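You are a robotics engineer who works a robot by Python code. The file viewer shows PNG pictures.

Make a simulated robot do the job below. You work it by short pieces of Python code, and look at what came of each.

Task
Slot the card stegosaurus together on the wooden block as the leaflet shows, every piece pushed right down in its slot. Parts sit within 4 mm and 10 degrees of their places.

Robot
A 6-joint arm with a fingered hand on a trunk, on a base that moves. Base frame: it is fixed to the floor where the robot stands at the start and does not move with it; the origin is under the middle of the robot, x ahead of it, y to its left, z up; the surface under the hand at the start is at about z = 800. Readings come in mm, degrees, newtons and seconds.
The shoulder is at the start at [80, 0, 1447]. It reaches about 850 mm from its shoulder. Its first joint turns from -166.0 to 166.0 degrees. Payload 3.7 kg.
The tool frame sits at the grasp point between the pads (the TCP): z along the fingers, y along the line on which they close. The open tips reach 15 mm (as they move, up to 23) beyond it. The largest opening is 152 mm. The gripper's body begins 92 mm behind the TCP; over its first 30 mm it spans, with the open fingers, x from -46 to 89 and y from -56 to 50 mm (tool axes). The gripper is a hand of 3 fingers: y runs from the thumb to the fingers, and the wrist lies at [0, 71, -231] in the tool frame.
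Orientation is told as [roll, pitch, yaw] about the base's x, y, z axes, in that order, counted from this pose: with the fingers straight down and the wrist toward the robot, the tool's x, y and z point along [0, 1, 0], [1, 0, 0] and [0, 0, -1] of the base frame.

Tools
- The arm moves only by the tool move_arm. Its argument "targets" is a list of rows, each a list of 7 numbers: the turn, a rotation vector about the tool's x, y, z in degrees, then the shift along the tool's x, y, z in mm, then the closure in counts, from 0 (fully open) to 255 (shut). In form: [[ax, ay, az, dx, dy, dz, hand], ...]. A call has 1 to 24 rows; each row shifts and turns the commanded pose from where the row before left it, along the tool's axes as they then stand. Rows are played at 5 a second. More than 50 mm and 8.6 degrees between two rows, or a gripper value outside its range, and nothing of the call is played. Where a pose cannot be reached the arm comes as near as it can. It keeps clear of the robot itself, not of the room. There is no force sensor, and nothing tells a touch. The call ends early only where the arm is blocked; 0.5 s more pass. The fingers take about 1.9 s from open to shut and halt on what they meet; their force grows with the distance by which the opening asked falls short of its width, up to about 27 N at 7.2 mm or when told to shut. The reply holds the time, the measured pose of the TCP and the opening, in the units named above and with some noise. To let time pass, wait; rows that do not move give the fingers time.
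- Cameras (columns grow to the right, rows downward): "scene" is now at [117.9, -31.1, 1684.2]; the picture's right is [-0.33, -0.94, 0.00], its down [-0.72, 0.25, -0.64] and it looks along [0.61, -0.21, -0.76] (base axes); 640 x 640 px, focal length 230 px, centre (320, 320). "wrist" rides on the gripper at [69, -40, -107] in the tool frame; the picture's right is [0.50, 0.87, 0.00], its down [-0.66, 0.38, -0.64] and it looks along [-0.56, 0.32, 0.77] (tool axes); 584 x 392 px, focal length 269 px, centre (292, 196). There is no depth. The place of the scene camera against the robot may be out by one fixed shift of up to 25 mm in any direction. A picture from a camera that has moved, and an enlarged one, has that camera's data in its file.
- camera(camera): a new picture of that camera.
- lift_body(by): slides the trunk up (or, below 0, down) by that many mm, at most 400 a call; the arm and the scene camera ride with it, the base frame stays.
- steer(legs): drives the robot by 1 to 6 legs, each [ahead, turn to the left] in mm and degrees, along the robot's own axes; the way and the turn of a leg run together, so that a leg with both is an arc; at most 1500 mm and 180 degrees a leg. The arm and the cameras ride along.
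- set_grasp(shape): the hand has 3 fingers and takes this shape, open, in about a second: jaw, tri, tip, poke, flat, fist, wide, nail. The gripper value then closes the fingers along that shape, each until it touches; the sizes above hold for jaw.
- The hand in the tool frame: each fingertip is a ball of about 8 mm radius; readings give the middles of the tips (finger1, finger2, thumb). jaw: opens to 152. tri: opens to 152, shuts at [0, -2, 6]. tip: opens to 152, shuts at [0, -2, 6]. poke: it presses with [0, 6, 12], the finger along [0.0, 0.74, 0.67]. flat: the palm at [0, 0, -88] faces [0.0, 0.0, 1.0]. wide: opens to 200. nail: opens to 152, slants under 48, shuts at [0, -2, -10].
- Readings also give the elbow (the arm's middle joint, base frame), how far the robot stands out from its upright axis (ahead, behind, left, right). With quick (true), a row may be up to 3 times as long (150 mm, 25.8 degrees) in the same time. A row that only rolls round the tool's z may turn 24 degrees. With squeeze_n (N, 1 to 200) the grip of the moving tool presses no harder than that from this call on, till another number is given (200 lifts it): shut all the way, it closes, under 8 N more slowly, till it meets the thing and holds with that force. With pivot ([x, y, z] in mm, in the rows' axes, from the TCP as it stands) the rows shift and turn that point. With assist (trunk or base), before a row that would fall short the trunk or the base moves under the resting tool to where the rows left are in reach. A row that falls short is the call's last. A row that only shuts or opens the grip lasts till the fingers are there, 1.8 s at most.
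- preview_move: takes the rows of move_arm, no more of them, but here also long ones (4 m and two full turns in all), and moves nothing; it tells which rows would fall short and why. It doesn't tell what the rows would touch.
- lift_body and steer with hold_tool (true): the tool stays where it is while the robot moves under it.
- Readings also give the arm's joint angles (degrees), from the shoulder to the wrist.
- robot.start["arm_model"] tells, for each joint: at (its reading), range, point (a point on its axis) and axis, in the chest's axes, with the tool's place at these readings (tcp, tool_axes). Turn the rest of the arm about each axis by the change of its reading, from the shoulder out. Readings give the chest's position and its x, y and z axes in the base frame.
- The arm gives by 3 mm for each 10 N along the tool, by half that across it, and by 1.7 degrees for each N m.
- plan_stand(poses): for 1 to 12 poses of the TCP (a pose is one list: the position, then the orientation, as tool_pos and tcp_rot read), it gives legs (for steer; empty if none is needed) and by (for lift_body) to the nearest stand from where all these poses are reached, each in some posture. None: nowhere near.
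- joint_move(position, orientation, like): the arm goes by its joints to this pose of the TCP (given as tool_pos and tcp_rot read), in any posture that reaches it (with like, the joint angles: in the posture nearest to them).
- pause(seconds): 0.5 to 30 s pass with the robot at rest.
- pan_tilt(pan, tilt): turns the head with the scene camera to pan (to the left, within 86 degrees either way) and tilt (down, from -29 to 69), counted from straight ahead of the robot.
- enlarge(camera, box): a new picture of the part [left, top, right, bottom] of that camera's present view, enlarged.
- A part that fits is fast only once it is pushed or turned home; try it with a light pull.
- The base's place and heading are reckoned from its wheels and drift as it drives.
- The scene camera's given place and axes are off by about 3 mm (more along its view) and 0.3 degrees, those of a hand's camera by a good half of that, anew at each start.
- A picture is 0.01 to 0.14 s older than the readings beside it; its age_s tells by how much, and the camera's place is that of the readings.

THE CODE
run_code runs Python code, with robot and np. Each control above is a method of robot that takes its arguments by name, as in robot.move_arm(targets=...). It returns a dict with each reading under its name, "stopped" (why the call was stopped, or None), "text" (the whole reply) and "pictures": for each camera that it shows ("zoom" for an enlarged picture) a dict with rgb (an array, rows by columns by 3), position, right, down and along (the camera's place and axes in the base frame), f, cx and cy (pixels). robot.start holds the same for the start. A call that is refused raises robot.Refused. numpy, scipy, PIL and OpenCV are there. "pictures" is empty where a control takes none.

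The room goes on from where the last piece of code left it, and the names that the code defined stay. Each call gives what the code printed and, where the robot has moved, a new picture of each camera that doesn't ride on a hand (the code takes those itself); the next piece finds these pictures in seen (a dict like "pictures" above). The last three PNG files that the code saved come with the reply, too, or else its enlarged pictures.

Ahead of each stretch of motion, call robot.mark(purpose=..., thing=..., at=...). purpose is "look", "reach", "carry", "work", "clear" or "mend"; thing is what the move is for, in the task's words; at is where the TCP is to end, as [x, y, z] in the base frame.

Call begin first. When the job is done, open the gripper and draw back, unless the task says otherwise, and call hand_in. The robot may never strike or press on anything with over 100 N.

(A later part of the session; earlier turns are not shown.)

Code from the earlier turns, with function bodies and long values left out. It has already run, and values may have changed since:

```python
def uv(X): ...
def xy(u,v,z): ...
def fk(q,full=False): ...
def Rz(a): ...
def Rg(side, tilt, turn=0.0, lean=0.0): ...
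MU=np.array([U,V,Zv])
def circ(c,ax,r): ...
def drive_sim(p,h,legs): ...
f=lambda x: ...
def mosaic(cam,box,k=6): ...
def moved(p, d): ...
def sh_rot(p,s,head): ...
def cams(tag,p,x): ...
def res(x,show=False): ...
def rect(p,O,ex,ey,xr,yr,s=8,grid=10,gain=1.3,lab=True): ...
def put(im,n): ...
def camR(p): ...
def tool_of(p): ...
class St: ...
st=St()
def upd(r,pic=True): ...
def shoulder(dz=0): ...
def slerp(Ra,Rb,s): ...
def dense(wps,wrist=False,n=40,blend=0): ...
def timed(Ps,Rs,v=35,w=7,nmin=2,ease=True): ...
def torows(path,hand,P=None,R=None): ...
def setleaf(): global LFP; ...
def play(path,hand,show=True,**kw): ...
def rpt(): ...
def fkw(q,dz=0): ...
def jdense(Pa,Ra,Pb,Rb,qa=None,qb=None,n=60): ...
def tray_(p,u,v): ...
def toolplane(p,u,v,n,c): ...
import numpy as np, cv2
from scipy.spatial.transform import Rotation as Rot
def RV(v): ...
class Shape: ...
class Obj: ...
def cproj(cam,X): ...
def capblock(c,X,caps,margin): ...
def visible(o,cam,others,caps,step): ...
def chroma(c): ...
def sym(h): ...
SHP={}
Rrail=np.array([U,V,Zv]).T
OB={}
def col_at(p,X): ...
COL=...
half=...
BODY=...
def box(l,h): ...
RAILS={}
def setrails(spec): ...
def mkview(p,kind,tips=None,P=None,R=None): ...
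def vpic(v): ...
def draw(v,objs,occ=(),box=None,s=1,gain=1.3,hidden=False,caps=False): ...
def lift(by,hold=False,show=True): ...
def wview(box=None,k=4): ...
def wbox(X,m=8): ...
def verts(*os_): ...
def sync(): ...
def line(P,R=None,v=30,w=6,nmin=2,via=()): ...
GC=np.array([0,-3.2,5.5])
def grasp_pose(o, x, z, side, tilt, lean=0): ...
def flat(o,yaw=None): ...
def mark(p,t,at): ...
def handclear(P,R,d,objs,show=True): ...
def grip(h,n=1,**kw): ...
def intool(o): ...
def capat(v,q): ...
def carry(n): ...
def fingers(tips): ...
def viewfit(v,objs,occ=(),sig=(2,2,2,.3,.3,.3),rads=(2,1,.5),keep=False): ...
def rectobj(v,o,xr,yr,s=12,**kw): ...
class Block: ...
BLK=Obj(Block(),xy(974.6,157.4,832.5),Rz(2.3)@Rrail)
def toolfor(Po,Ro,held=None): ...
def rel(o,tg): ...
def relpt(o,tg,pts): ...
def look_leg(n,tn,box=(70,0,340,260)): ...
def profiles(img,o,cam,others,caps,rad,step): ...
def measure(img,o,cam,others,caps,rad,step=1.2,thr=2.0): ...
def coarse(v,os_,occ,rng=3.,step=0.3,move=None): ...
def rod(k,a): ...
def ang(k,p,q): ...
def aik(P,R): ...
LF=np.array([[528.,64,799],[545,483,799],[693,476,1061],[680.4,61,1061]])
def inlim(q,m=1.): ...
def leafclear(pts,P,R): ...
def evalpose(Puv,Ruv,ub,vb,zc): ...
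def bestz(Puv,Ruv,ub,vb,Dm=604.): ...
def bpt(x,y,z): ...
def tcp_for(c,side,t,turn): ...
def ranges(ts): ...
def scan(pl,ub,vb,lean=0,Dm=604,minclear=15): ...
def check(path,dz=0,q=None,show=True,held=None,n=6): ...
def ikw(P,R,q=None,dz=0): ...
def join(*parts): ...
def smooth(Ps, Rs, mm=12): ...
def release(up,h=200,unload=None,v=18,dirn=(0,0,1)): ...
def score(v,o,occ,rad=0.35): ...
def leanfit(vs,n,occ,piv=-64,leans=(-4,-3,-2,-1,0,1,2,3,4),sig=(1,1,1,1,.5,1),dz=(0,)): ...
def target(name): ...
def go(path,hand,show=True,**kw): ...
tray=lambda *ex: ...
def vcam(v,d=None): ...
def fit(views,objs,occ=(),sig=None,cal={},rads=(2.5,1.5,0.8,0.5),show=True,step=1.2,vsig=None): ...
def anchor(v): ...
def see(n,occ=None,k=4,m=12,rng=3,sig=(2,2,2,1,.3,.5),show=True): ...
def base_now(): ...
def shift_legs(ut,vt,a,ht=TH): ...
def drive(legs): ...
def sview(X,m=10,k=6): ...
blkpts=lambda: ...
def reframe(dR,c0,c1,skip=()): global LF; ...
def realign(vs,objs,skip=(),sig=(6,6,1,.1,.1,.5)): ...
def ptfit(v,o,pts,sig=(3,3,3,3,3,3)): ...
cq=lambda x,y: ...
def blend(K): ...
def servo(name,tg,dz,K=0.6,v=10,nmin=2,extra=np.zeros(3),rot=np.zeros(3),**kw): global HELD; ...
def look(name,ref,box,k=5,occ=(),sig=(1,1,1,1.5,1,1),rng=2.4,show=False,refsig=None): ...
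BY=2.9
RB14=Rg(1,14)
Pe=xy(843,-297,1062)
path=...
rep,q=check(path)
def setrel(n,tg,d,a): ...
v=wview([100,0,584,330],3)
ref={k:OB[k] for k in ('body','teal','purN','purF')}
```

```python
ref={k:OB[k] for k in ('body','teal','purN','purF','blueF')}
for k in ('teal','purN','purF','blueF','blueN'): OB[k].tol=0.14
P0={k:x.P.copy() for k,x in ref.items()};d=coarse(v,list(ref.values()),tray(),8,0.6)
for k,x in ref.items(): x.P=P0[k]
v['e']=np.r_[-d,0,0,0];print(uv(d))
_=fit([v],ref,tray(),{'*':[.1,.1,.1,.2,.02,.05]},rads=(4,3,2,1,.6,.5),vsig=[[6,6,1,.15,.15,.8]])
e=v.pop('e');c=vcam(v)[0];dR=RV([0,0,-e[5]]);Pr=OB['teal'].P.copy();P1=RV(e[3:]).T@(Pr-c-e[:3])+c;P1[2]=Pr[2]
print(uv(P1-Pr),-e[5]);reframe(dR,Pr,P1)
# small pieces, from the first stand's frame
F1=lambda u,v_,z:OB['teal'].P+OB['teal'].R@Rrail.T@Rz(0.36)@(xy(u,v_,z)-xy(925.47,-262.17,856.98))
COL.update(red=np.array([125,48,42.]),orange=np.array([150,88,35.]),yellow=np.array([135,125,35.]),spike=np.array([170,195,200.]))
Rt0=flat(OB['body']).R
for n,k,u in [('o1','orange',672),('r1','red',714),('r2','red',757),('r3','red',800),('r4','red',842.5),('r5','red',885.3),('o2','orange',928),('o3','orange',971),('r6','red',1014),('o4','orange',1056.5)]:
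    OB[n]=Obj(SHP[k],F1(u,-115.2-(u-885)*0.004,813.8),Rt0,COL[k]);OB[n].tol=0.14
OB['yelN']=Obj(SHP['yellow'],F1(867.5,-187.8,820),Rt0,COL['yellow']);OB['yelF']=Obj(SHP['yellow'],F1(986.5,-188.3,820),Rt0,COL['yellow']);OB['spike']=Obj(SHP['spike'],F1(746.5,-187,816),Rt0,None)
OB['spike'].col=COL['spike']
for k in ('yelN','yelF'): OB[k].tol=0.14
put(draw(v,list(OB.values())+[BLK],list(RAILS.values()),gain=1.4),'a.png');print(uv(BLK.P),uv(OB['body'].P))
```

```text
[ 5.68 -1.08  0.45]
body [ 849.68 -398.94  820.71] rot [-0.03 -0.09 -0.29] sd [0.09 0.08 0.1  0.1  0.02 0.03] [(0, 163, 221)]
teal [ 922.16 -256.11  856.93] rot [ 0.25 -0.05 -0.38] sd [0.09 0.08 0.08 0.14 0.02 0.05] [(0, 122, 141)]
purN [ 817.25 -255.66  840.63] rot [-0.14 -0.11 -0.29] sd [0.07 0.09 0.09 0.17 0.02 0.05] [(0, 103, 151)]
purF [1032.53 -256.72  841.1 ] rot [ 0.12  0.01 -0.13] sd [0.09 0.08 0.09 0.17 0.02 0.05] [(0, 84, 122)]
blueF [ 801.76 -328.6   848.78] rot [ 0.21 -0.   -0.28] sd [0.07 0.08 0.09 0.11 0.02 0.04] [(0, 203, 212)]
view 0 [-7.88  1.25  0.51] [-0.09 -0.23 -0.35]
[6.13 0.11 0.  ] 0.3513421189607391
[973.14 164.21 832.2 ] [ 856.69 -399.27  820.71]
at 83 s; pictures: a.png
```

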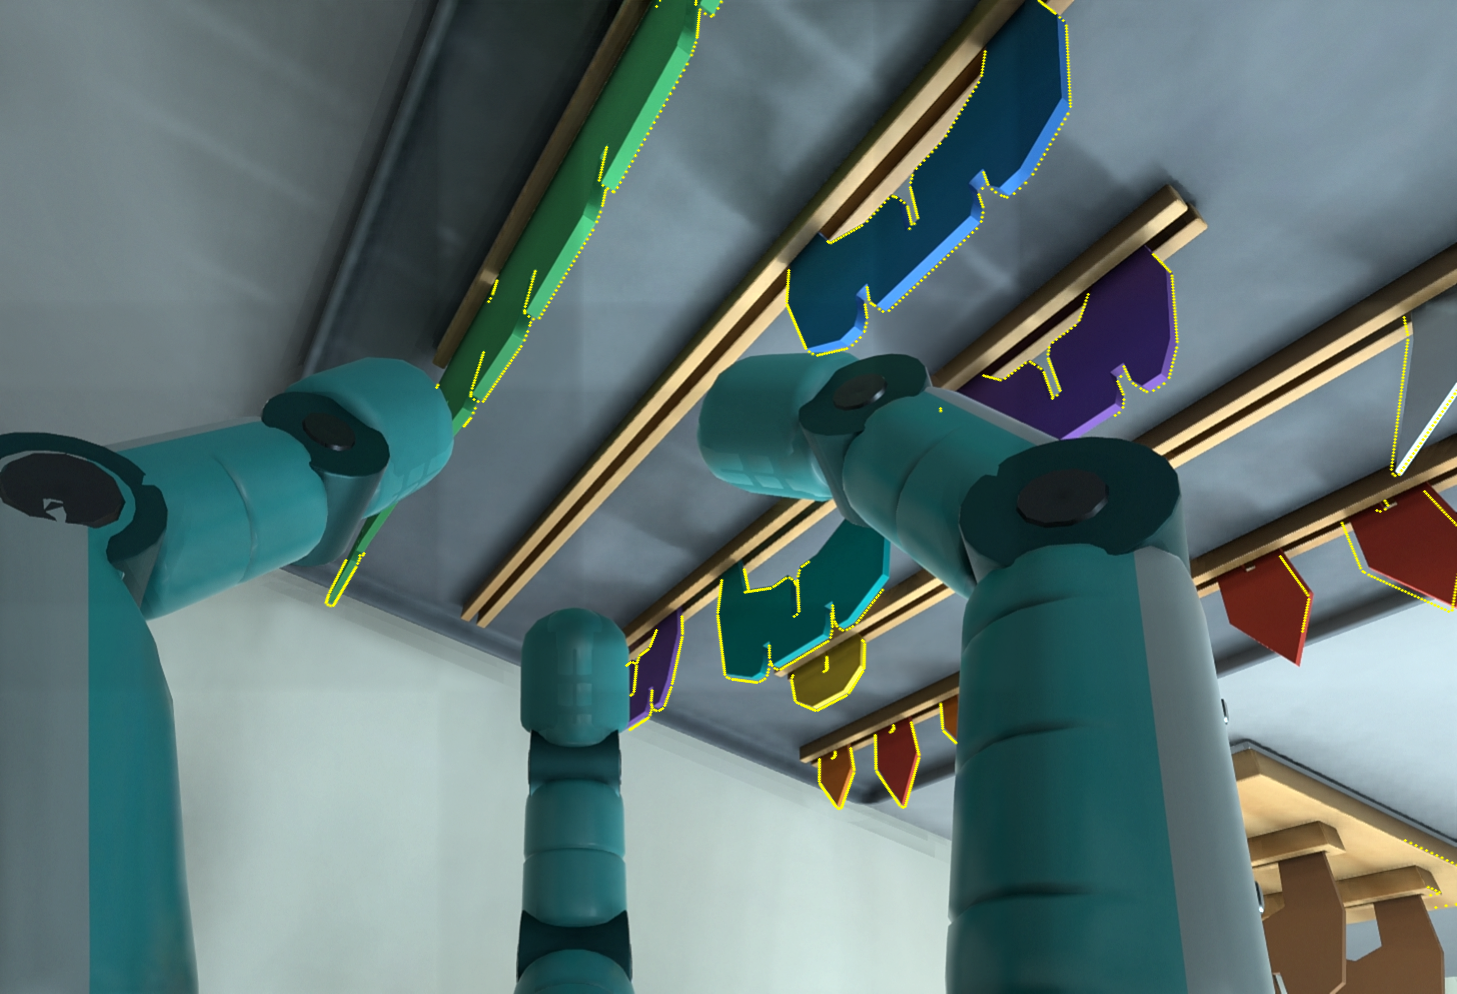

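```python
def slook(ref,X,occ=(),rng=6,k=6,m=10):
    v=sview(X,m,k);allo=list(ref.values())+list(occ)
    P0={k_:x.P.copy() for k_,x in ref.items()};d=coarse(v,list(ref.values()),allo,rng,0.5)
    for k_,x in ref.items(): x.P=P0[k_]
    v['e']=np.r_[-d,0,0,0]
    fit([v],ref,allo,{'*':[.01]*6},rads=(2,1.5,1,.8),vsig=[[4,4,3,.3,.3,.5]],show=False)
    c=vcam(v)[0];Xm=np.mean([x.P for x in ref.values()],0);print('scene shift at objects',uv(RV(v['e'][3:])@(Xm-c)+c+v['e'][:3]-Xm));return v
vs=slook({'blk':BLK},blkpts(),[OB['legN'],OB['legF']])
for n,t in (('legN','legH'),('legF','legT')):
    print(leanfit([vs],n,[BLK,OB['legN'],OB['legF']],leans=(-3,-2,-1,0,1,2),sig=(.4,.3,2,1,.2,.2)),rel(OB[n],target(t)))
put(draw(vs,[OB['legN'],OB['legF'],BLK],s=2,gain=1.4),'b.png')
o=OB['body'];sync()
Pg,Rgp=grasp_pose(flat(o),-15,56,1,14);print(uv(Pg),handclear(Pg,Rgp,27,{k:x for k,x in OB.items()}))
path=timed(*smooth(*dense([(st.Pc,st.Rc),(Pg+[0,0,38],Rgp),(Pg,Rgp)]),10),v=20);rep,q=check(path,n=3)
go(path,np.linspace(178,190,len(path)))
v=see('body',k=3,m=4);print('in tool',st.R.T@(o.P+o.R@[-15,0,56]-st.P))
put(draw(v,[o],tray(),gain=1.4),'a.png')
```

```text
scene shift at objects [ 0.3  -0.01 -0.02]
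[(3.93, 0, 0), (3.86, 1, 0), (2.72, -1, 0), (2.53, 2, 0)] (array([ 0.17, -2.99, -1.13]), array([ 2.19, -0.01,  0.19]))
[(4.01, -1, 0), (4.0, 0, 0), (3.98, 1, 0), (2.26, 2, 0)] (array([ 0.62, -3.52, -1.6 ]), array([ 3.26, -0.02,  0.1 ]))
[ 840.35 -396.08  882.05] {'body': (7.2, 30)}
   u v z  D viol leaf wall elbowz | joints
   [844, -387, 945, 565, 0, 210, 193, 1024, 34, 54, 57, -26, -77, -121]
   [841, -396, 917, 575, 0, 213, 218, 1022, 35, 54, 51, -27, -73, -118]
   [840, -396, 888, 583, 0, 212, 223, 1018, 35, 53, 46, -28, -68, -116]
   [840, -396, 882, 585, 0, 212, 223, 1018, 35, 53, 45, -28, -66, -115]
  rows 6 maxD 584.7 viol 0.0 leaf 210 wall 193 elbowz 1018 jump 3
t 84.7 P [ 838.45 -397.08  882.9 ] P-cmd [-1.9  -1.    0.85] rot-cmd [0.15 0.25 0.04] w 37.9 tips [[23.5, 14.1, 6.2], [-23.8, 14.4, 6.5], [0.0, -28.2, 6.8]] q [35.5, 53.6, 0.0, 44.8, -27.8, -66.5, -115.5] chest [ 241.72  -14.67 1277.8 ]
body [ 856.4  -398.66  820.69] rot [ 0.22  0.   -0.01] sd [0.33 0.12 0.25 0.06 0.08 0.04] [(0, 368, 433)]
in tool [-1.38 -1.81  6.73]
at 85 s; pictures: scene, b.png, a.png
```

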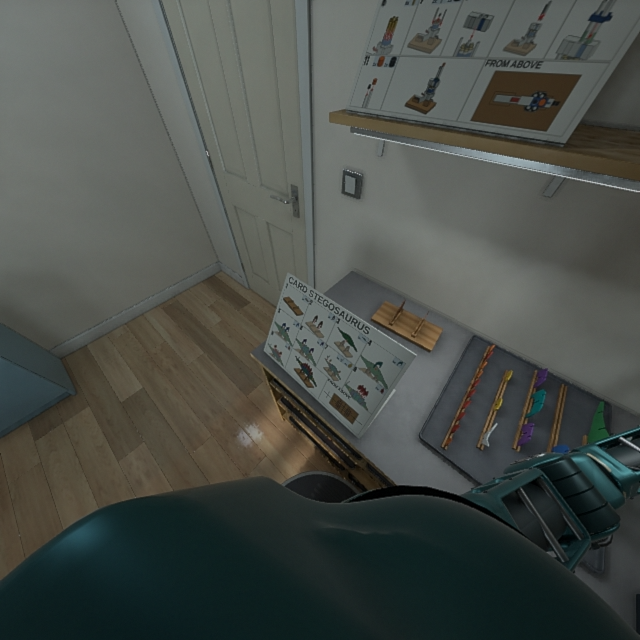

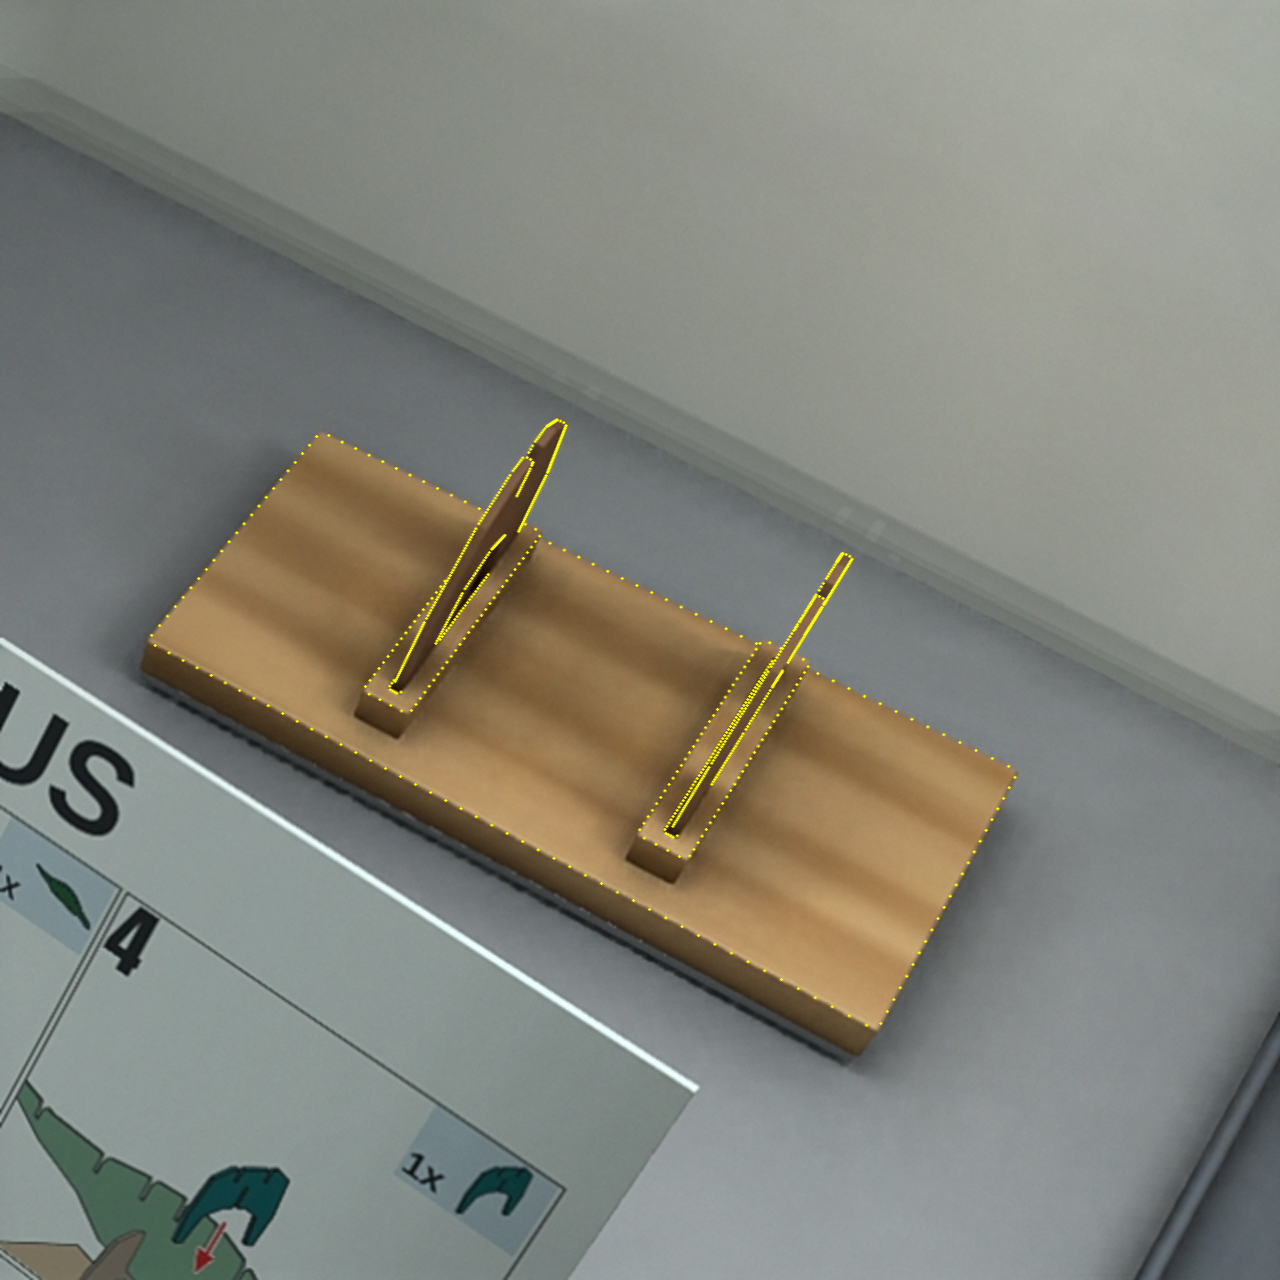

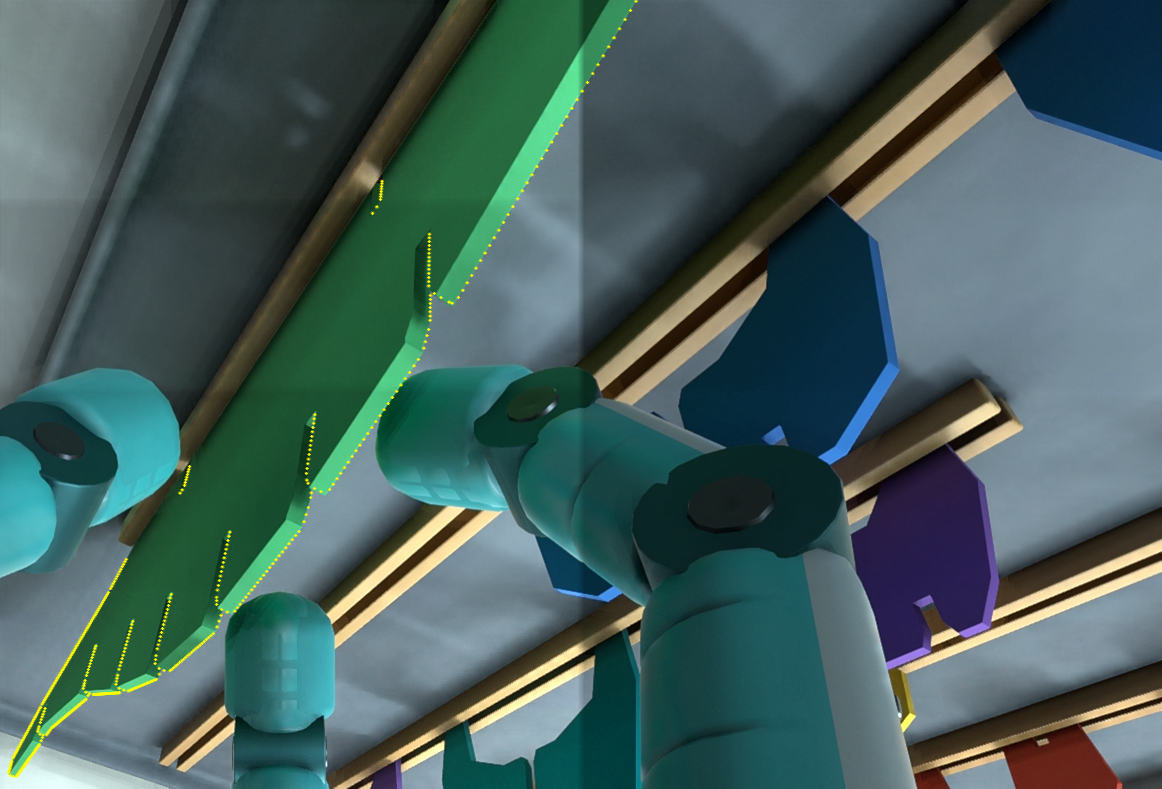

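```python
DEP=13.7
def target(name):
    if name=='legH': return BLK.P+BLK.R@[0,-45,-DEP+70],BLK.R
    if name=='legT': return BLK.P+BLK.R@[0,45,-DEP+70],BLK.R
    if name=='body': return BLK.P+BLK.R@[0,0,-DEP+70],BLK.R@Rz(90)
GC=np.array([0,-3.7,6.0])
P1=st.Pc+xy(0,1.2,0)
play([(P1,st.Rc),(P1,st.Rc)],[205,255],squeeze_n=9)
v=see('body',k=3,m=4,sig=(2,2,2,2,.5,1));HELD=intool(o);print('in tool',st.R.T@(o.P+o.R@[-15,0,56]-st.P),HELD[1][:,1])
mark('carry','body piece',xy(972,143,950))
path=line(st.Pc+[0,0,105],v=22);check(path,show=False);go(path,255);carry('body')
o.shape=SHP['bodyF']=Shape(BODY,ymin=-9)
v=see('body',[],k=4,m=6,sig=(2,2,2,2,2,2));HELD=intool(o);print('in tool',st.R.T@(o.P+o.R@[-15,0,56]-st.P),HELD[1][:,1])
put(draw(v,[o],gain=1.3),'a.png');put(rectobj(v,o,(-100,100),(-30,20),8,grid=5),'b.png')
```

```text
t 86.6 P [ 840.82 -396.35  883.83] P-cmd [ 0.47 -1.47  1.78] rot-cmd [ 0.1   0.15 -0.06] w 2.4 tips [[7.6, 4.2, 7.3], [-6.8, 3.8, 7.7], [0.0, -14.2, 5.3]] q [35.3, 53.3, 0.0, 45.3, -27.9, -66.6, -115.4] chest [ 241.72  -14.67 1277.8 ]
body [ 858.5  -399.69  821.76] rot [ 1.38 -0.13 -0.31] sd [0.27 0.11 0.22 0.08 0.09 0.04] [(0, 318, 373)]
in tool [-1.01 -4.61  6.54] [-0.01  1.   -0.02]
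  rows 7 maxD 581.8 viol 0.0 leaf 211 wall 156 elbowz 1017 jump 3
t 88.4 P [ 841.84 -395.68  987.9 ] P-cmd [ 1.49 -0.8   0.86] rot-cmd [-0.15  0.19  0.05] w 3.3 tips [[6.5, 3.8, 6.0], [-5.4, 2.6, 6.3], [-0.4, -11.5, 6.2]] q [35.2, 58.4, 0.0, 57.3, -25.8, -82.1, -123.3] chest [ 241.72  -14.67 1277.8 ]
body [ 860.11 -400.59  922.96] rot [ 0.91  1.55 -0.64] sd [1.19 0.44 0.8  0.18 0.17 0.11] [(0, 166, 338)]
in tool [-2.59 -5.62  9.47] [-0.02  1.   -0.01]
at 88 s; pictures: scene, a.png, b.png
```

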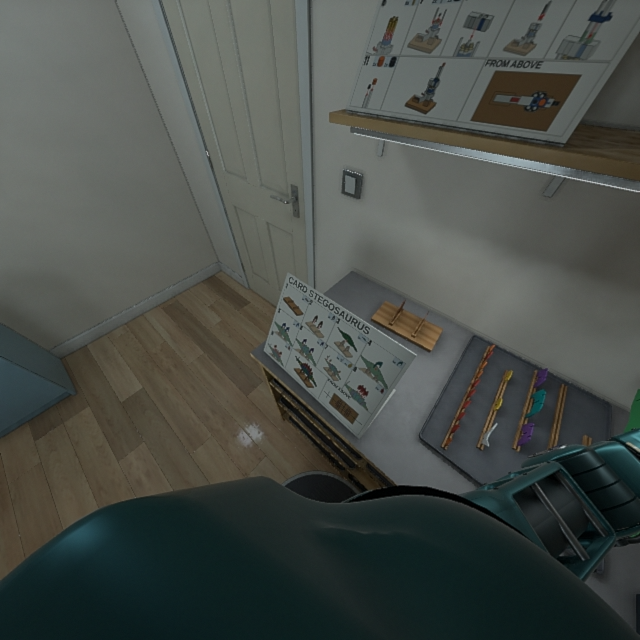

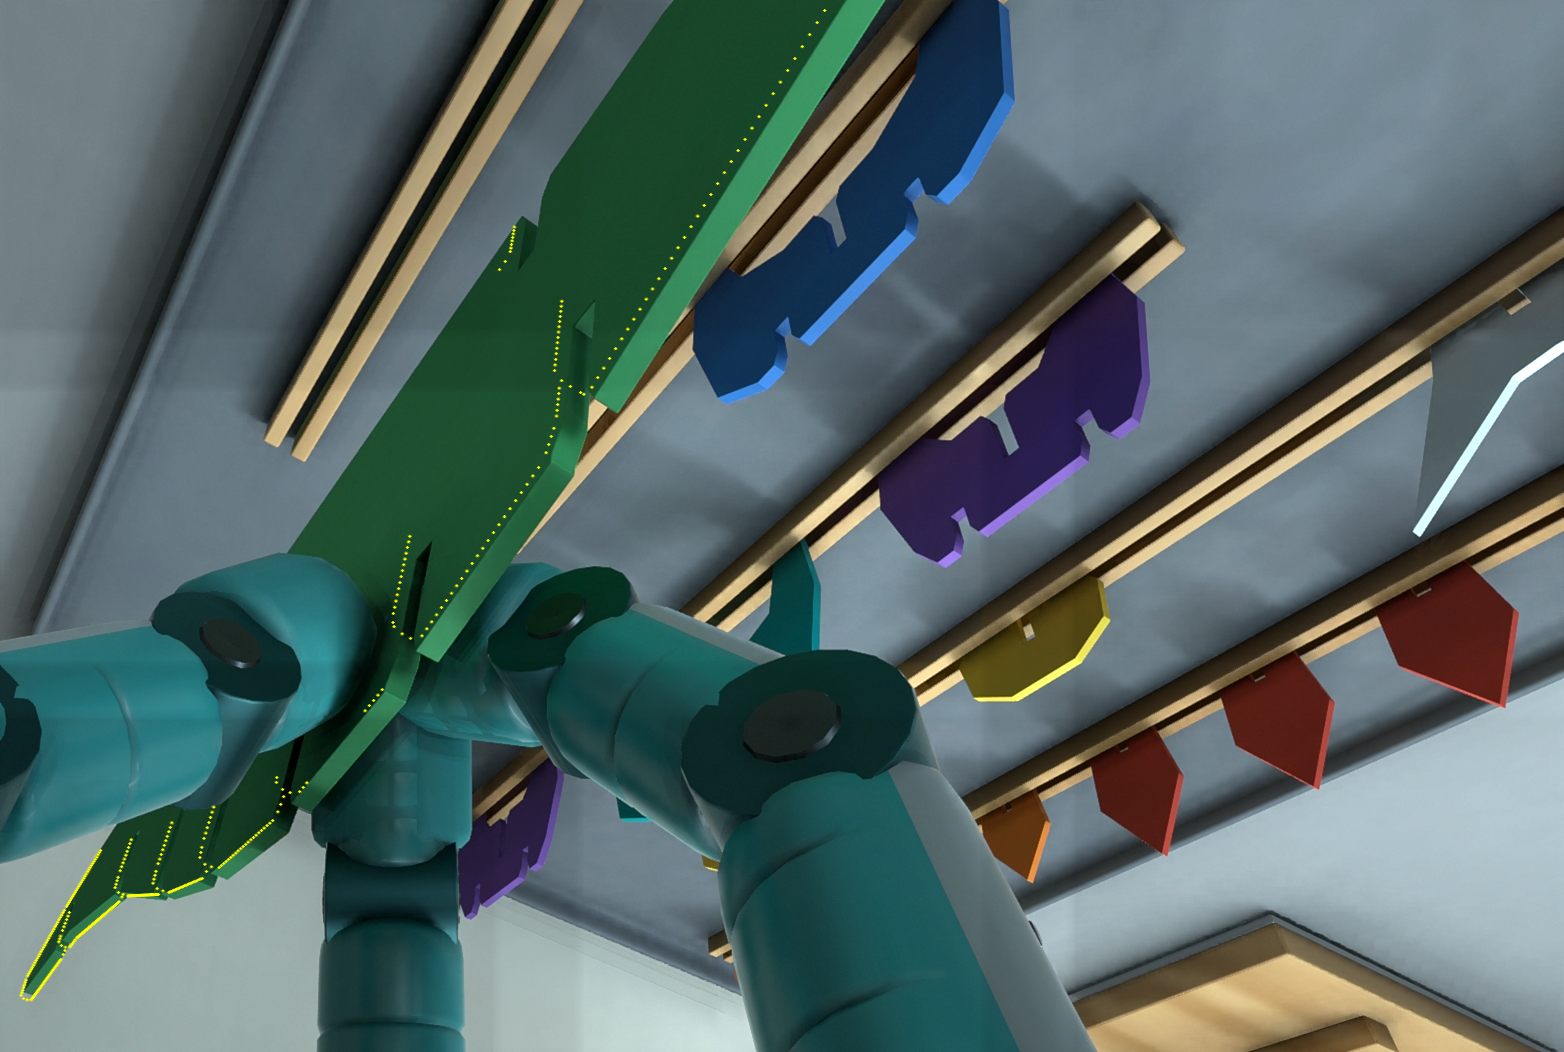

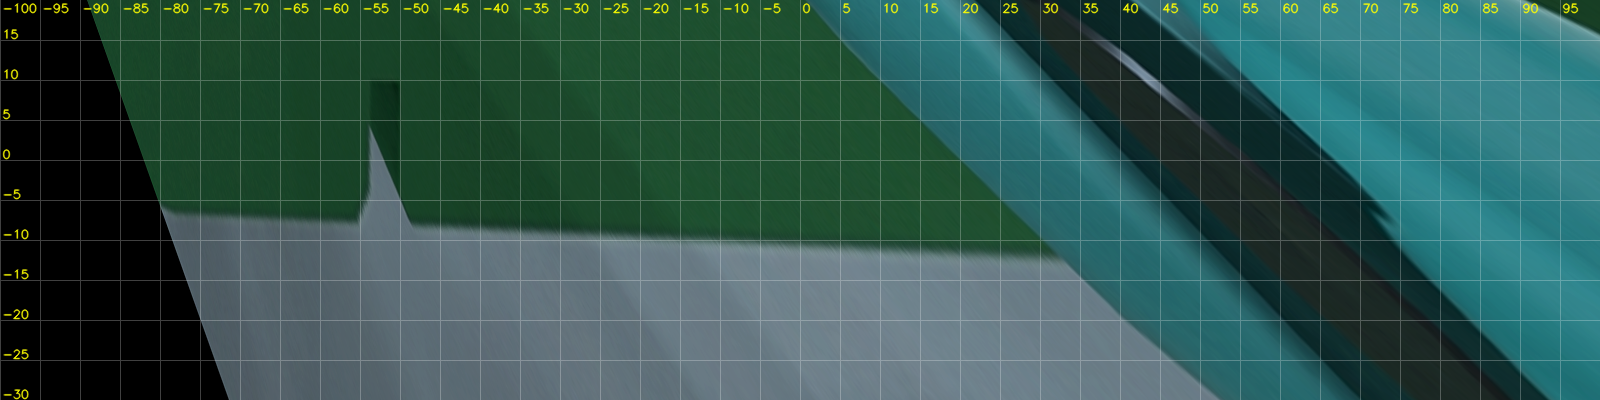

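```python
bot=[(72,-18),(48.4,-18),(46.8,-14),(46.8,0),(43.2,0),(43.2,-14),(41.6,-18)]
BODY=[(-176.4,-4.1),(-156.2,13.9),(-132,17.8),(-107.4,28.7),(-105.8,25.6),(-105.8,15),(-102.2,15),(-102.2,26.3),(-100.6,31.7)]+[(-x,y) for x,y in half[::-1]]+half+[(96.6,37.5),(98.2,32.5),(98.2,20.3),(101.8,20.3),(101.8,32),(103.4,35.7),(150,26.1),(156.6,26.4),(158.2,22.5),(158.2,15),(161.8,15),(161.8,22.7),(163.4,26.6),(195.5,28.1),(199.3,20.4),(170,9.4),(104.6,-3.7)]+bot+[(-x,y) for x,y in bot[::-1]]+[(-100,-6),(-125.7,-10.1),(-147,-17),(-172.3,-16.5)]
o.shape=SHP['bodyF']=Shape(BODY)
def heldfit(vs,n,piv,occ=(),rx=(-2,0,2),ry=(-4,-2,0,2,4),rz=(-1.5,0,1.5),sig=(1,1,1,2,2,2),top=4,gc=None,show=True):
    """multi-start fit of a held piece about the grip point piv (local x,z)"""
    o=OB[n];pv=np.array([piv[0],0,piv[1]],float);G=o.P+o.R@pv if gc is None else st.P+st.R@np.array(gc);R0_=o.R.copy();c=[]
    for a in rx:
      for b in ry:
        for d in rz:
            o.R=R0_@RV([a,b,d]);o.P=G-o.R@pv;c.append((sum(score(v,o,occ,0.9) for v in vs),a,b,d))
    c.sort(reverse=True);res=[]
    for s,a,b,d in c[:top]:
        o.R=R0_@RV([a,b,d]);o.P=G-o.R@pv
        fit(vs,{n:o},occ,{'*':list(sig)},rads=(1.5,1,.6,.4),show=False);res.append((sum(score(v,o,occ) for v in vs),o.P.copy(),o.R.copy()))
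    res.sort(key=lambda x:-x[0]);o.P,o.R=res[0][1:]
    if show: print('scores',[round(x[0],2) for x in res],'grip in tool',st.R.T@(o.P+o.R@pv-st.P),'turned',np.degrees(Rot.from_matrix(R0_.T@o.R).as_rotvec()))
o.R=flat(o,0).R
heldfit([v],'body',(-15,56),ry=(-2,0,1.5,3,4.5,6),gc=(-1,-3.7,6.5),sig=(2,2,2,2,2,2),top=6)
HELD=intool(o);put(draw(v,[o],gain=1.3,box=(0,0,1000,1050)),'a.png')
```

```text
scores [6.87, 6.86, 6.85, 6.85, 6.85, 5.11] grip in tool [-0.67 -4.06  5.29] turned [ 0.46  2.88 -0.99]
at 88 s; pictures: a.png
```

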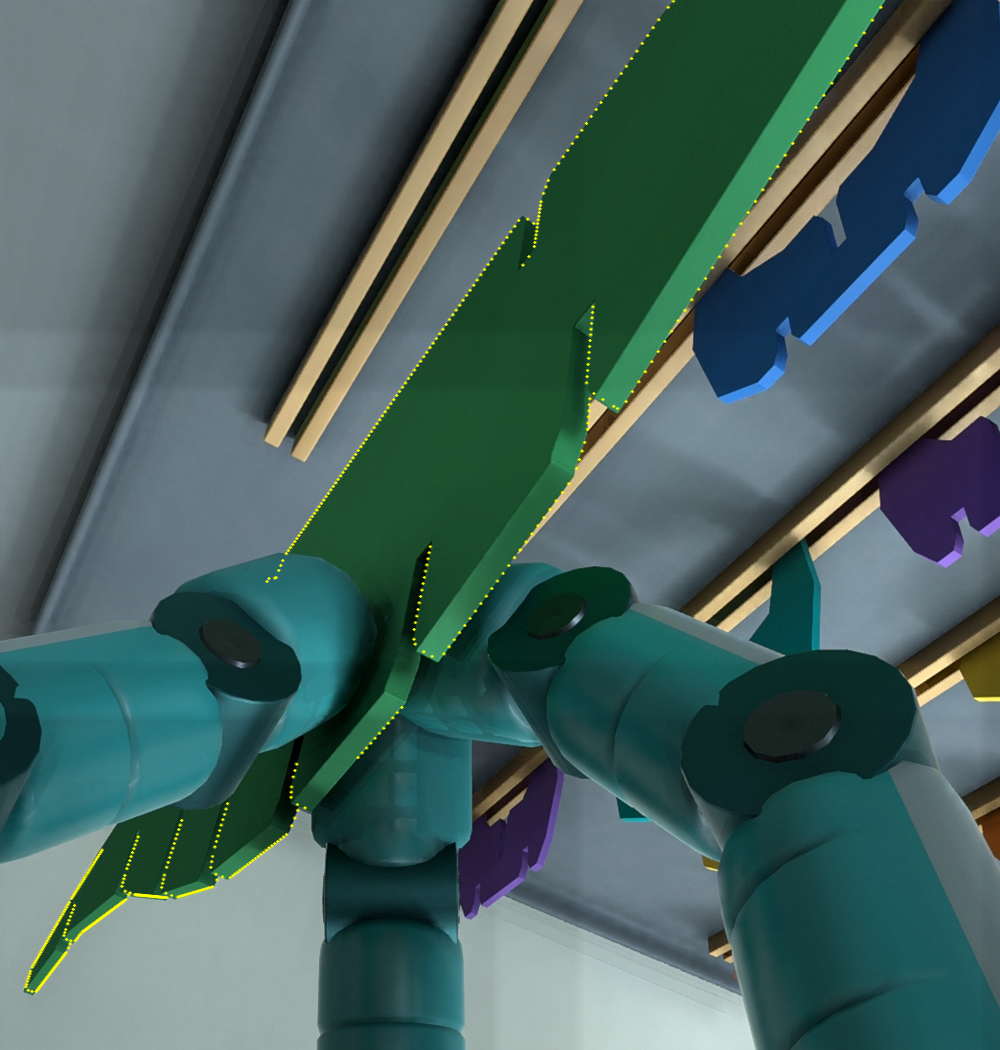

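```python
sync();HS=(HELD[0],HELD[1],SHP['bodyF'])
def legtops():
    return [OB[n].P+OB[n].R@[0,0,17] for n in ('legN','legF')]
def body_target():
    a,b=legtops();c=(a+b)/2;d=b-a;yaw=np.arctan2(d[1],d[0]);c[2]=target('body')[0][2]
    return c,Rz(np.degrees(yaw))
tb=body_target();print(uv(tb[0]),target('body')[1].T@(tb[0]-target('body')[0]),np.linalg.norm(np.subtract(*legtops())))
Pt,Rt_=toolfor(*tb);Ph=Pt+[0,0,36+18];print(uv(Pt))
Rm=slerp(st.Rc,Rt_,0.62)
Ps,Rs=smooth(*dense([(st.Pc,st.Rc),(xy(885,-150,1020),Rm),(Ph+xy(-8,-50,14),Rt_),(Ph,Rt_)]),40)
path=timed(Ps,Rs,v=30,w=6);rep,q=check(path,held=HS,n=10);check([(Pt+[0,0,z],Rt_) for z in (36,18,0,-4)],q=q);
```

```text
[973.74 160.17 888.5 ] [-4.06 -0.39  0.  ] 89.15811673257957
[970.44 142.77 949.33]
   u v z  D viol leaf wall elbowz | joints
   [843, -387, 989, 559, 0, 216, 54, 1043, 34, 58, 60, -25, -83, -125]
   [851, -345, 995, 539, 0, 199, 50, 1026, 32, 54, 69, -20, -86, -133]
   [860, -295, 1001, 519, 0, 181, 53, 1014, 29, 51, 77, -14, -88, -141]
   [868, -245, 1008, 506, 0, 165, 65, 1008, 26, 50, 81, -8, -90, -148]
   [877, -194, 1014, 498, 0, 150, 84, 1006, 22, 49, 84, -2, -91, -154]
   [888, -141, 1019, 498, 0, 132, 106, 1008, 18, 50, 84, 3, -92, -159]
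   [906, -84, 1019, 507, 0, 106, 114, 1014, 13, 51, 81, 5, -90, -162]
   [924, -28, 1019, 522, 0, 79, 106, 1025, 8, 54, 75, 8, -87, -164]
   [942, 29, 1018, 544, 0, 55, 100, 1042, 3, 57, 67, 10, -82, -168]
   [959, 85, 1016, 569, 0, 43, 87, 1068, -2, 62, 55, 12, -75, -171]
   [969, 133, 1006, 586, 0, 42, 74, 1087, -6, 66, 44, 11, -68, -170]
   [970, 143, 1003, 589, 0, 44, 72, 1091, -7, 67, 42, 10, -66, -170]
  rows 22 maxD 588.9 viol 0.0 leaf 42 wall 50 elbowz 1006 jump 6
   u v z  D viol leaf wall elbowz | joints
   [970, 143, 985, 591, 0, 39, 72, 1084, -7, 65, 40, 11, -64, -170]
   [970, 143, 967, 593, 0, 36, 72, 1079, -7, 65, 38, 11, -61, -171]
   [970, 143, 949, 596, 0, 34, 72, 1076, -7, 64, 35, 11, -58, -172]
   [970, 143, 945, 597, 0, 34, 72, 1076, -7, 64, 35, 11, -57, -172]
   [970, 143, 945, 597, 0, 34, 72, 1076, -7, 64, 35, 11, -57, -172]
  rows 4 maxD 597.0 viol 0.0 leaf 34 wall 72 elbowz 1076 jump 3
at 88 s; pictures: none, as the robot has not moved
```

```python
print(ikw(st.P,st.R)[0],st.q)
def try_head(dh,fn):
    c,ca=st.chest.copy(),st.CA.copy();st.CA=Rz(dh)@ca;q_=st.q.copy();st.q=st.q+[dh,0,0,0,0,0,0]
    try: fn()
    finally: st.chest,st.CA,st.q=c,ca,q_
for dh in (0,-8,-14,-20):
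    print(dh);try_head(dh,lambda:check([(Pt+[0,0,z],Rt_) for z in (54,-4)],q=q))
```

```text
[  34.96   58.41    0.     57.49  -25.91  -82.19 -123.23] [  35.2   58.4    0.    57.3  -25.8  -82.1 -123.3]
0
   u v z  D viol leaf wall elbowz | joints
   [970, 143, 1003, 589, 0, 44, 72, 1091, -7, 67, 42, 10, -66, -170]
   [970, 143, 945, 597, 0, 34, 72, 1076, -7, 64, 35, 11, -57, -172]
   [970, 143, 945, 597, 0, 34, 72, 1076, -7, 64, 35, 11, -57, -172]
  rows 2 maxD 597.0 viol 0.0 leaf 34 wall 72 elbowz 1076 jump 10
-8
   u v z  D viol leaf wall elbowz | joints
   [970, 143, 1003, 591, 0, 49, 72, 1095, -16, 67, 40, 10, -65, -169]
   [970, 143, 945, 599, 0, 40, 72, 1082, -16, 65, 32, 11, -55, -171]
   [970, 143, 945, 599, 0, 40, 72, 1082, -16, 65, 32, 11, -55, -171]
  rows 2 maxD 599.2 viol 0.0 leaf 40 wall 72 elbowz 1082 jump 10
-14
   u v z  D viol leaf wall elbowz | joints
   [970, 143, 1003, 594, 0, 56, 72, 1101, -23, 68, 38, 9, -64, -168]
   [970, 143, 945, 602, 0, 49, 72, 1091, -23, 67, 29, 10, -53, -171]
   [970, 143, 945, 602, 0, 49, 72, 1091, -23, 67, 29, 10, -53, -171]
  rows 2 maxD 602.0 viol 0.0 leaf 49 wall 72 elbowz 1091 jump 11
-20
   u v z  D viol leaf wall elbowz | joints
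   [970, 143, 1003, 598, 0, 66, 72, 1110, -30, 70, 34, 9, -61, -168]
   [970, 143, 945, 606, 0, 64, 72, 1108, -30, 70, 22, 10, -49, -171]
   [970, 143, 945, 606, 0, 64, 72, 1108, -30, 70, 22, 10, -49, -171]
  rows 2 maxD 605.6 viol 0.0 leaf 64 wall 72 elbowz 1108 jump 12
at 88 s; pictures: none, as the robot has not moved
```

```python
go(path,255,squeeze_n=13);carry('body')
v=wview([130,0,480,300],4)
heldfit([v],'body',(-15,56),rx=(-1,0,1),ry=(-1,0,1,2),rz=(-1,0,1),sig=(2,2,2,2,2,2))
vs=slook({'blk':BLK},blkpts()+list(verts(o)),[OB['legN'],OB['legF'],o])
put(draw(v,[o,OB['legN'],OB['legF'],BLK],gain=1.3,s=0.9),'a.png');put(draw(vs,[o,OB['legN'],OB['legF'],BLK],gain=1.4,s=1.4),'b.png')
```

```text
t 93.1 P [ 968.93  143.77 1002.94] P-cmd [-1.52  1.   -0.39] rot-cmd [ 0.17 -0.34 -0.08] w 3.4 tips [[6.5, 4.1, 4.4], [-4.3, 3.1, 5.6], [0.4, -11.3, 5.2]] q [-7.0, 65.1, 0.0, 45.0, 10.5, -67.5, -169.7] chest [ 241.85  -14.34 1277.8 ]
scores [6.6, 6.6, 6.6, 6.6] grip in tool [-0.59 -4.1   4.99] turned [-0.36  0.88 -0.73]
scene shift at objects [0.2  0.03 0.07]
at 93 s; pictures: scene, a.png, b.png
```

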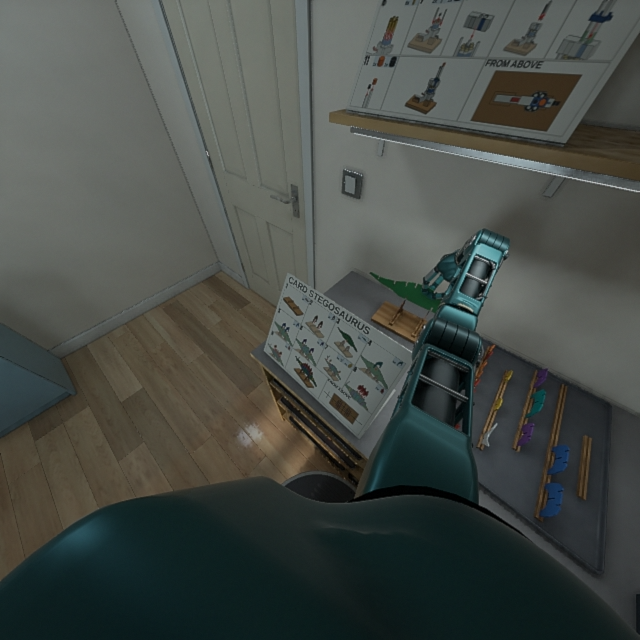

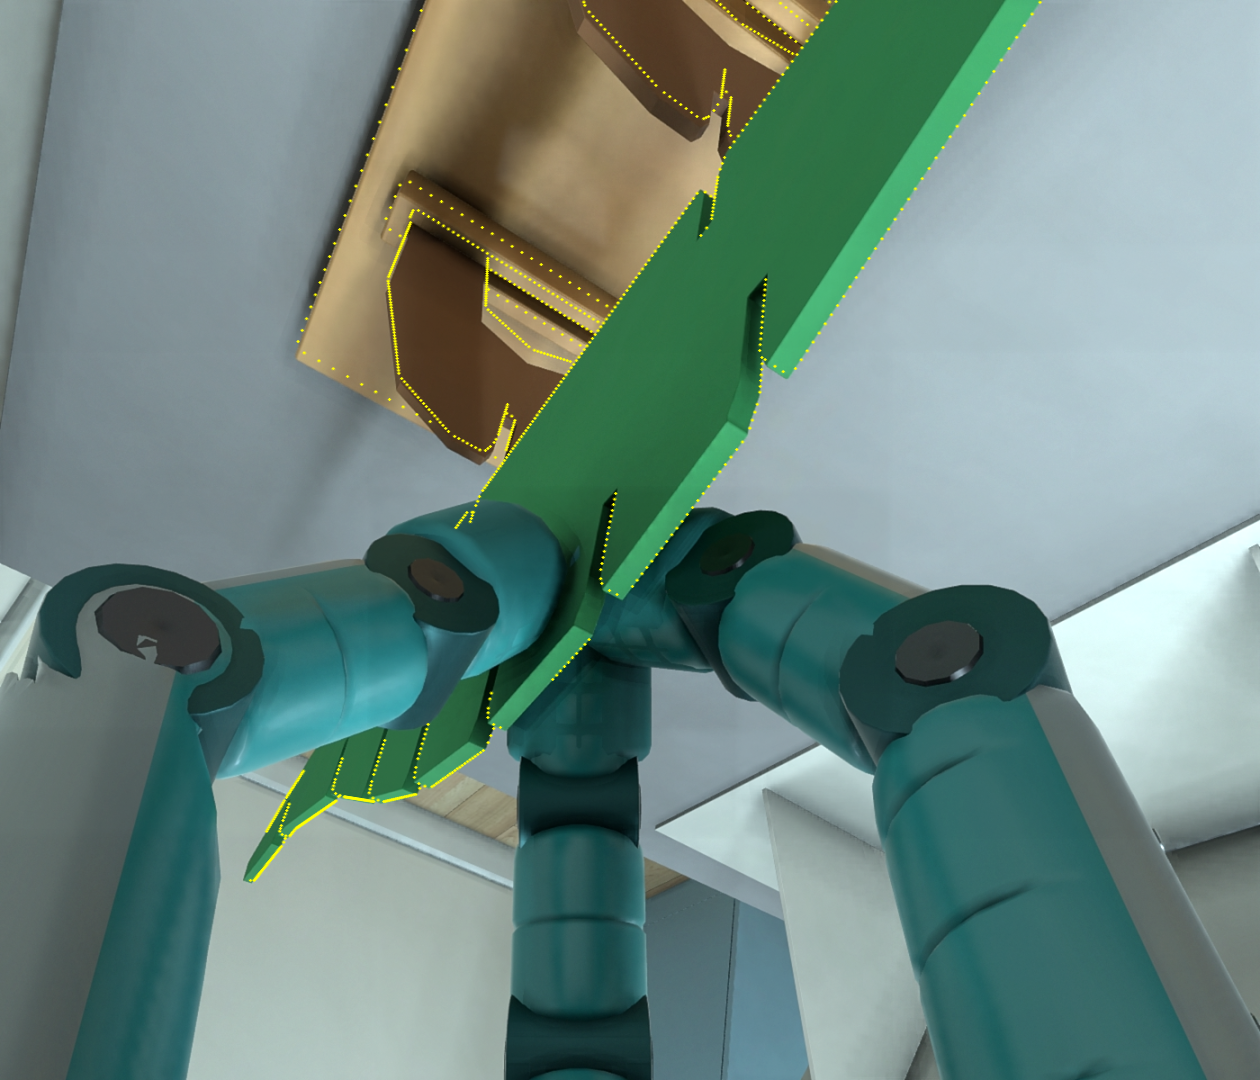

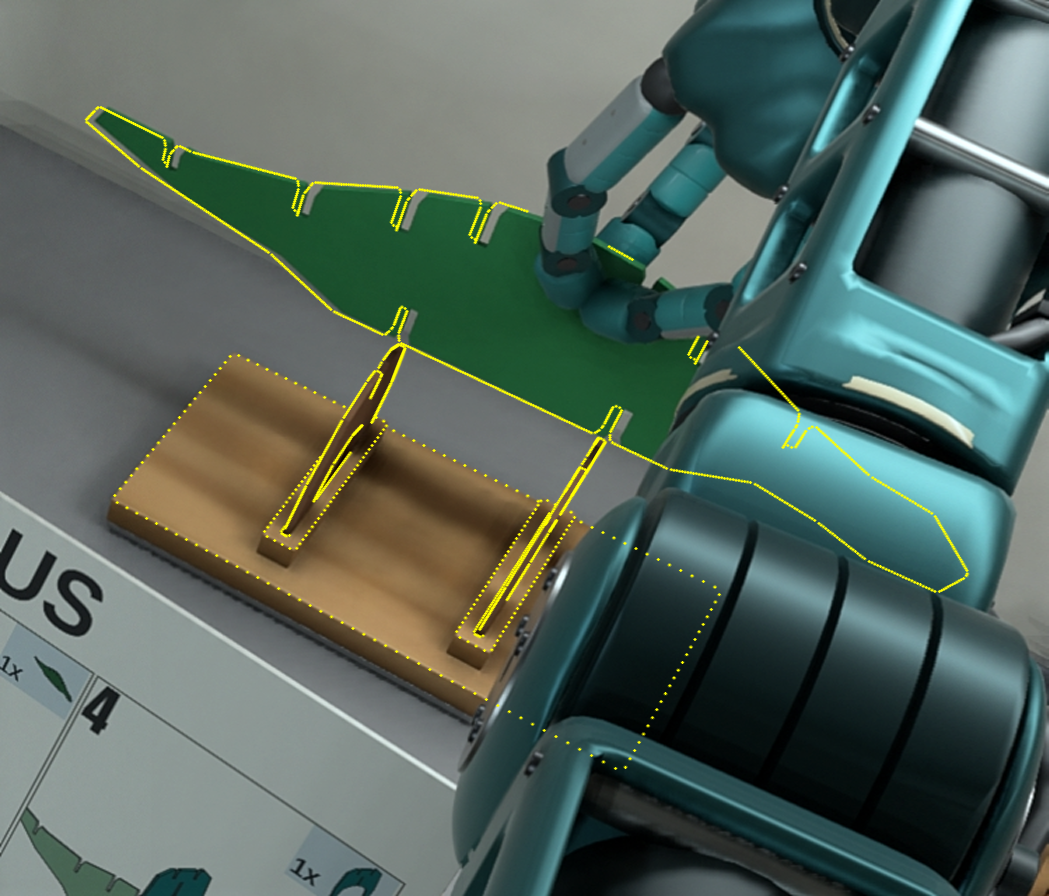

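```python
def armcaps():
    _,_,pts,axs=fk(st.q,True);pts=st.chest+pts@st.CA.T;axs=axs@st.CA.T
    Ef=pts[4]-axs[3]*((pts[4]-pts[2])@axs[3]);return [(pts[1],pts[2],62),(pts[2]-45*axs[2],pts[2]+45*axs[2],48),(Ef,pts[4],46)]
def sview(X,m=10,k=6):
    p=robot.camera(camera='scene')['pictures']['scene'];c=vcam(mkview(p,'scene'));q=cproj(c,np.array(X))
    v=mkview(mosaic('scene',[q[:,0].min()-m,q[:,1].min()-m,q[:,0].max()+m,q[:,1].max()+m],k),'scene',st.r['fingertips'],st.P,st.R);v['caps']+=armcaps();return v
def capblock(c,X,caps,margin):
    out=np.zeros(len(X),bool);d=X-c;L=np.linalg.norm(d,axis=1);d=d/L[:,None]
    for a,b,r in caps:
        Q=np.linspace(a,b,max(2,int(np.linalg.norm(b-a)/(r*0.35))))-c;t=np.clip(d@Q.T,0,L[:,None])
        out|=((t*t-2*t*(d@Q.T)+(Q*Q).sum(1))<(r+margin)**2).any(1)
    return out
vs['caps']+=armcaps()
ref={'blk':BLK,'legN':OB['legN'],'legF':OB['legF']}
for n,t in (('legN','legH'),('legF','legT')): OB[n].P[2]=target(t)[0][2]
P0={k:x.P.copy() for k,x in ref.items()};d=coarse(v,list(ref.values()),[o],7,0.5)
for k,x in ref.items(): x.P=P0[k]
v['e']=np.r_[-d,0,0,0];o.P=o.P-d;print(uv(d))
def recap(v):
    e=v.get('e',np.zeros(6));c=v['P0'];dR=RV(e[3:]);P=dR@(v['TP']-c)+c+e[:3];R=dR@v['TR'];return P,R
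def setcaps(v,P,R): v['caps']=[(P+R@a,P+R@b,r+0.7) for a,b,r in fingers(v['tips'])]+v['caps'][9:]
for it in range(2):
    setcaps(v,*recap(v));setcaps(vs,*recap(v))
    _=fit([v,vs],{**ref,'body':o},[],{'blk':[.01]*6,'legN':[.3,.3,.5,.7,.1,.1],'legF':[.3,.3,.5,.7,.1,.1],'body':[3,3,3,2,2,2]},rads=(2,1.5,1,.6,.5),vsig=[[4,4,3,.3,.3,.5],[4,4,3,.3,.3,.5]],show=it==1)
anchor(v);tb=body_target();print(rel(o,tb),relpt(o,tb,[(-45,-18),(45,-18)]),np.linalg.norm(np.subtract(*legtops())))
put(draw(v,[o,OB['legN'],OB['legF'],BLK],gain=1.3,box=(300,0,1100,650),s=1.4),'a.png');put(rectobj(vs,o,(-110,210),(-35,75),5.5,gain=1.8),'b.png')
```

```text
[-1.26  4.11  0.1 ]
blk [973.14 164.21 832.2 ] rot [ 0.   -0.    2.87] sd [0.01 0.01 0.01 0.01 0.01 0.01] [(0, 119, 129), (1, 134, 145)]
legN [975.68 116.45 888.89] rot [2.66 0.06 3.09] sd [0.19 0.16 0.42 0.15 0.1  0.09] [(0, 63, 75)]
legF [971.74 205.68 888.64] rot [ 3.55 -0.03  2.87] sd [0.11 0.11 0.17 0.13 0.08 0.08] [(0, 130, 137), (1, 139, 206)]
body [974.13 156.55 942.17] rot [-0.87  0.48  1.51] sd [0.17 0.19 0.23 0.08 0.09 0.06] [(0, 379, 419), (1, 429, 470)]
view 0 [-0.04 -3.72 -0.19] [-0.02 -0.19 -0.2 ]
view 1 [2.07 2.66 3.08] [-0.19  0.21 -0.04]
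(array([-3.61, -0.23, 53.67]), array([-0.86,  0.5 , -1.04])) [array([-3.76,  0.32, 54.05]), array([-3.77, -1.31, 53.29])] 89.05471715244849
at 93 s; pictures: a.png, b.png
```

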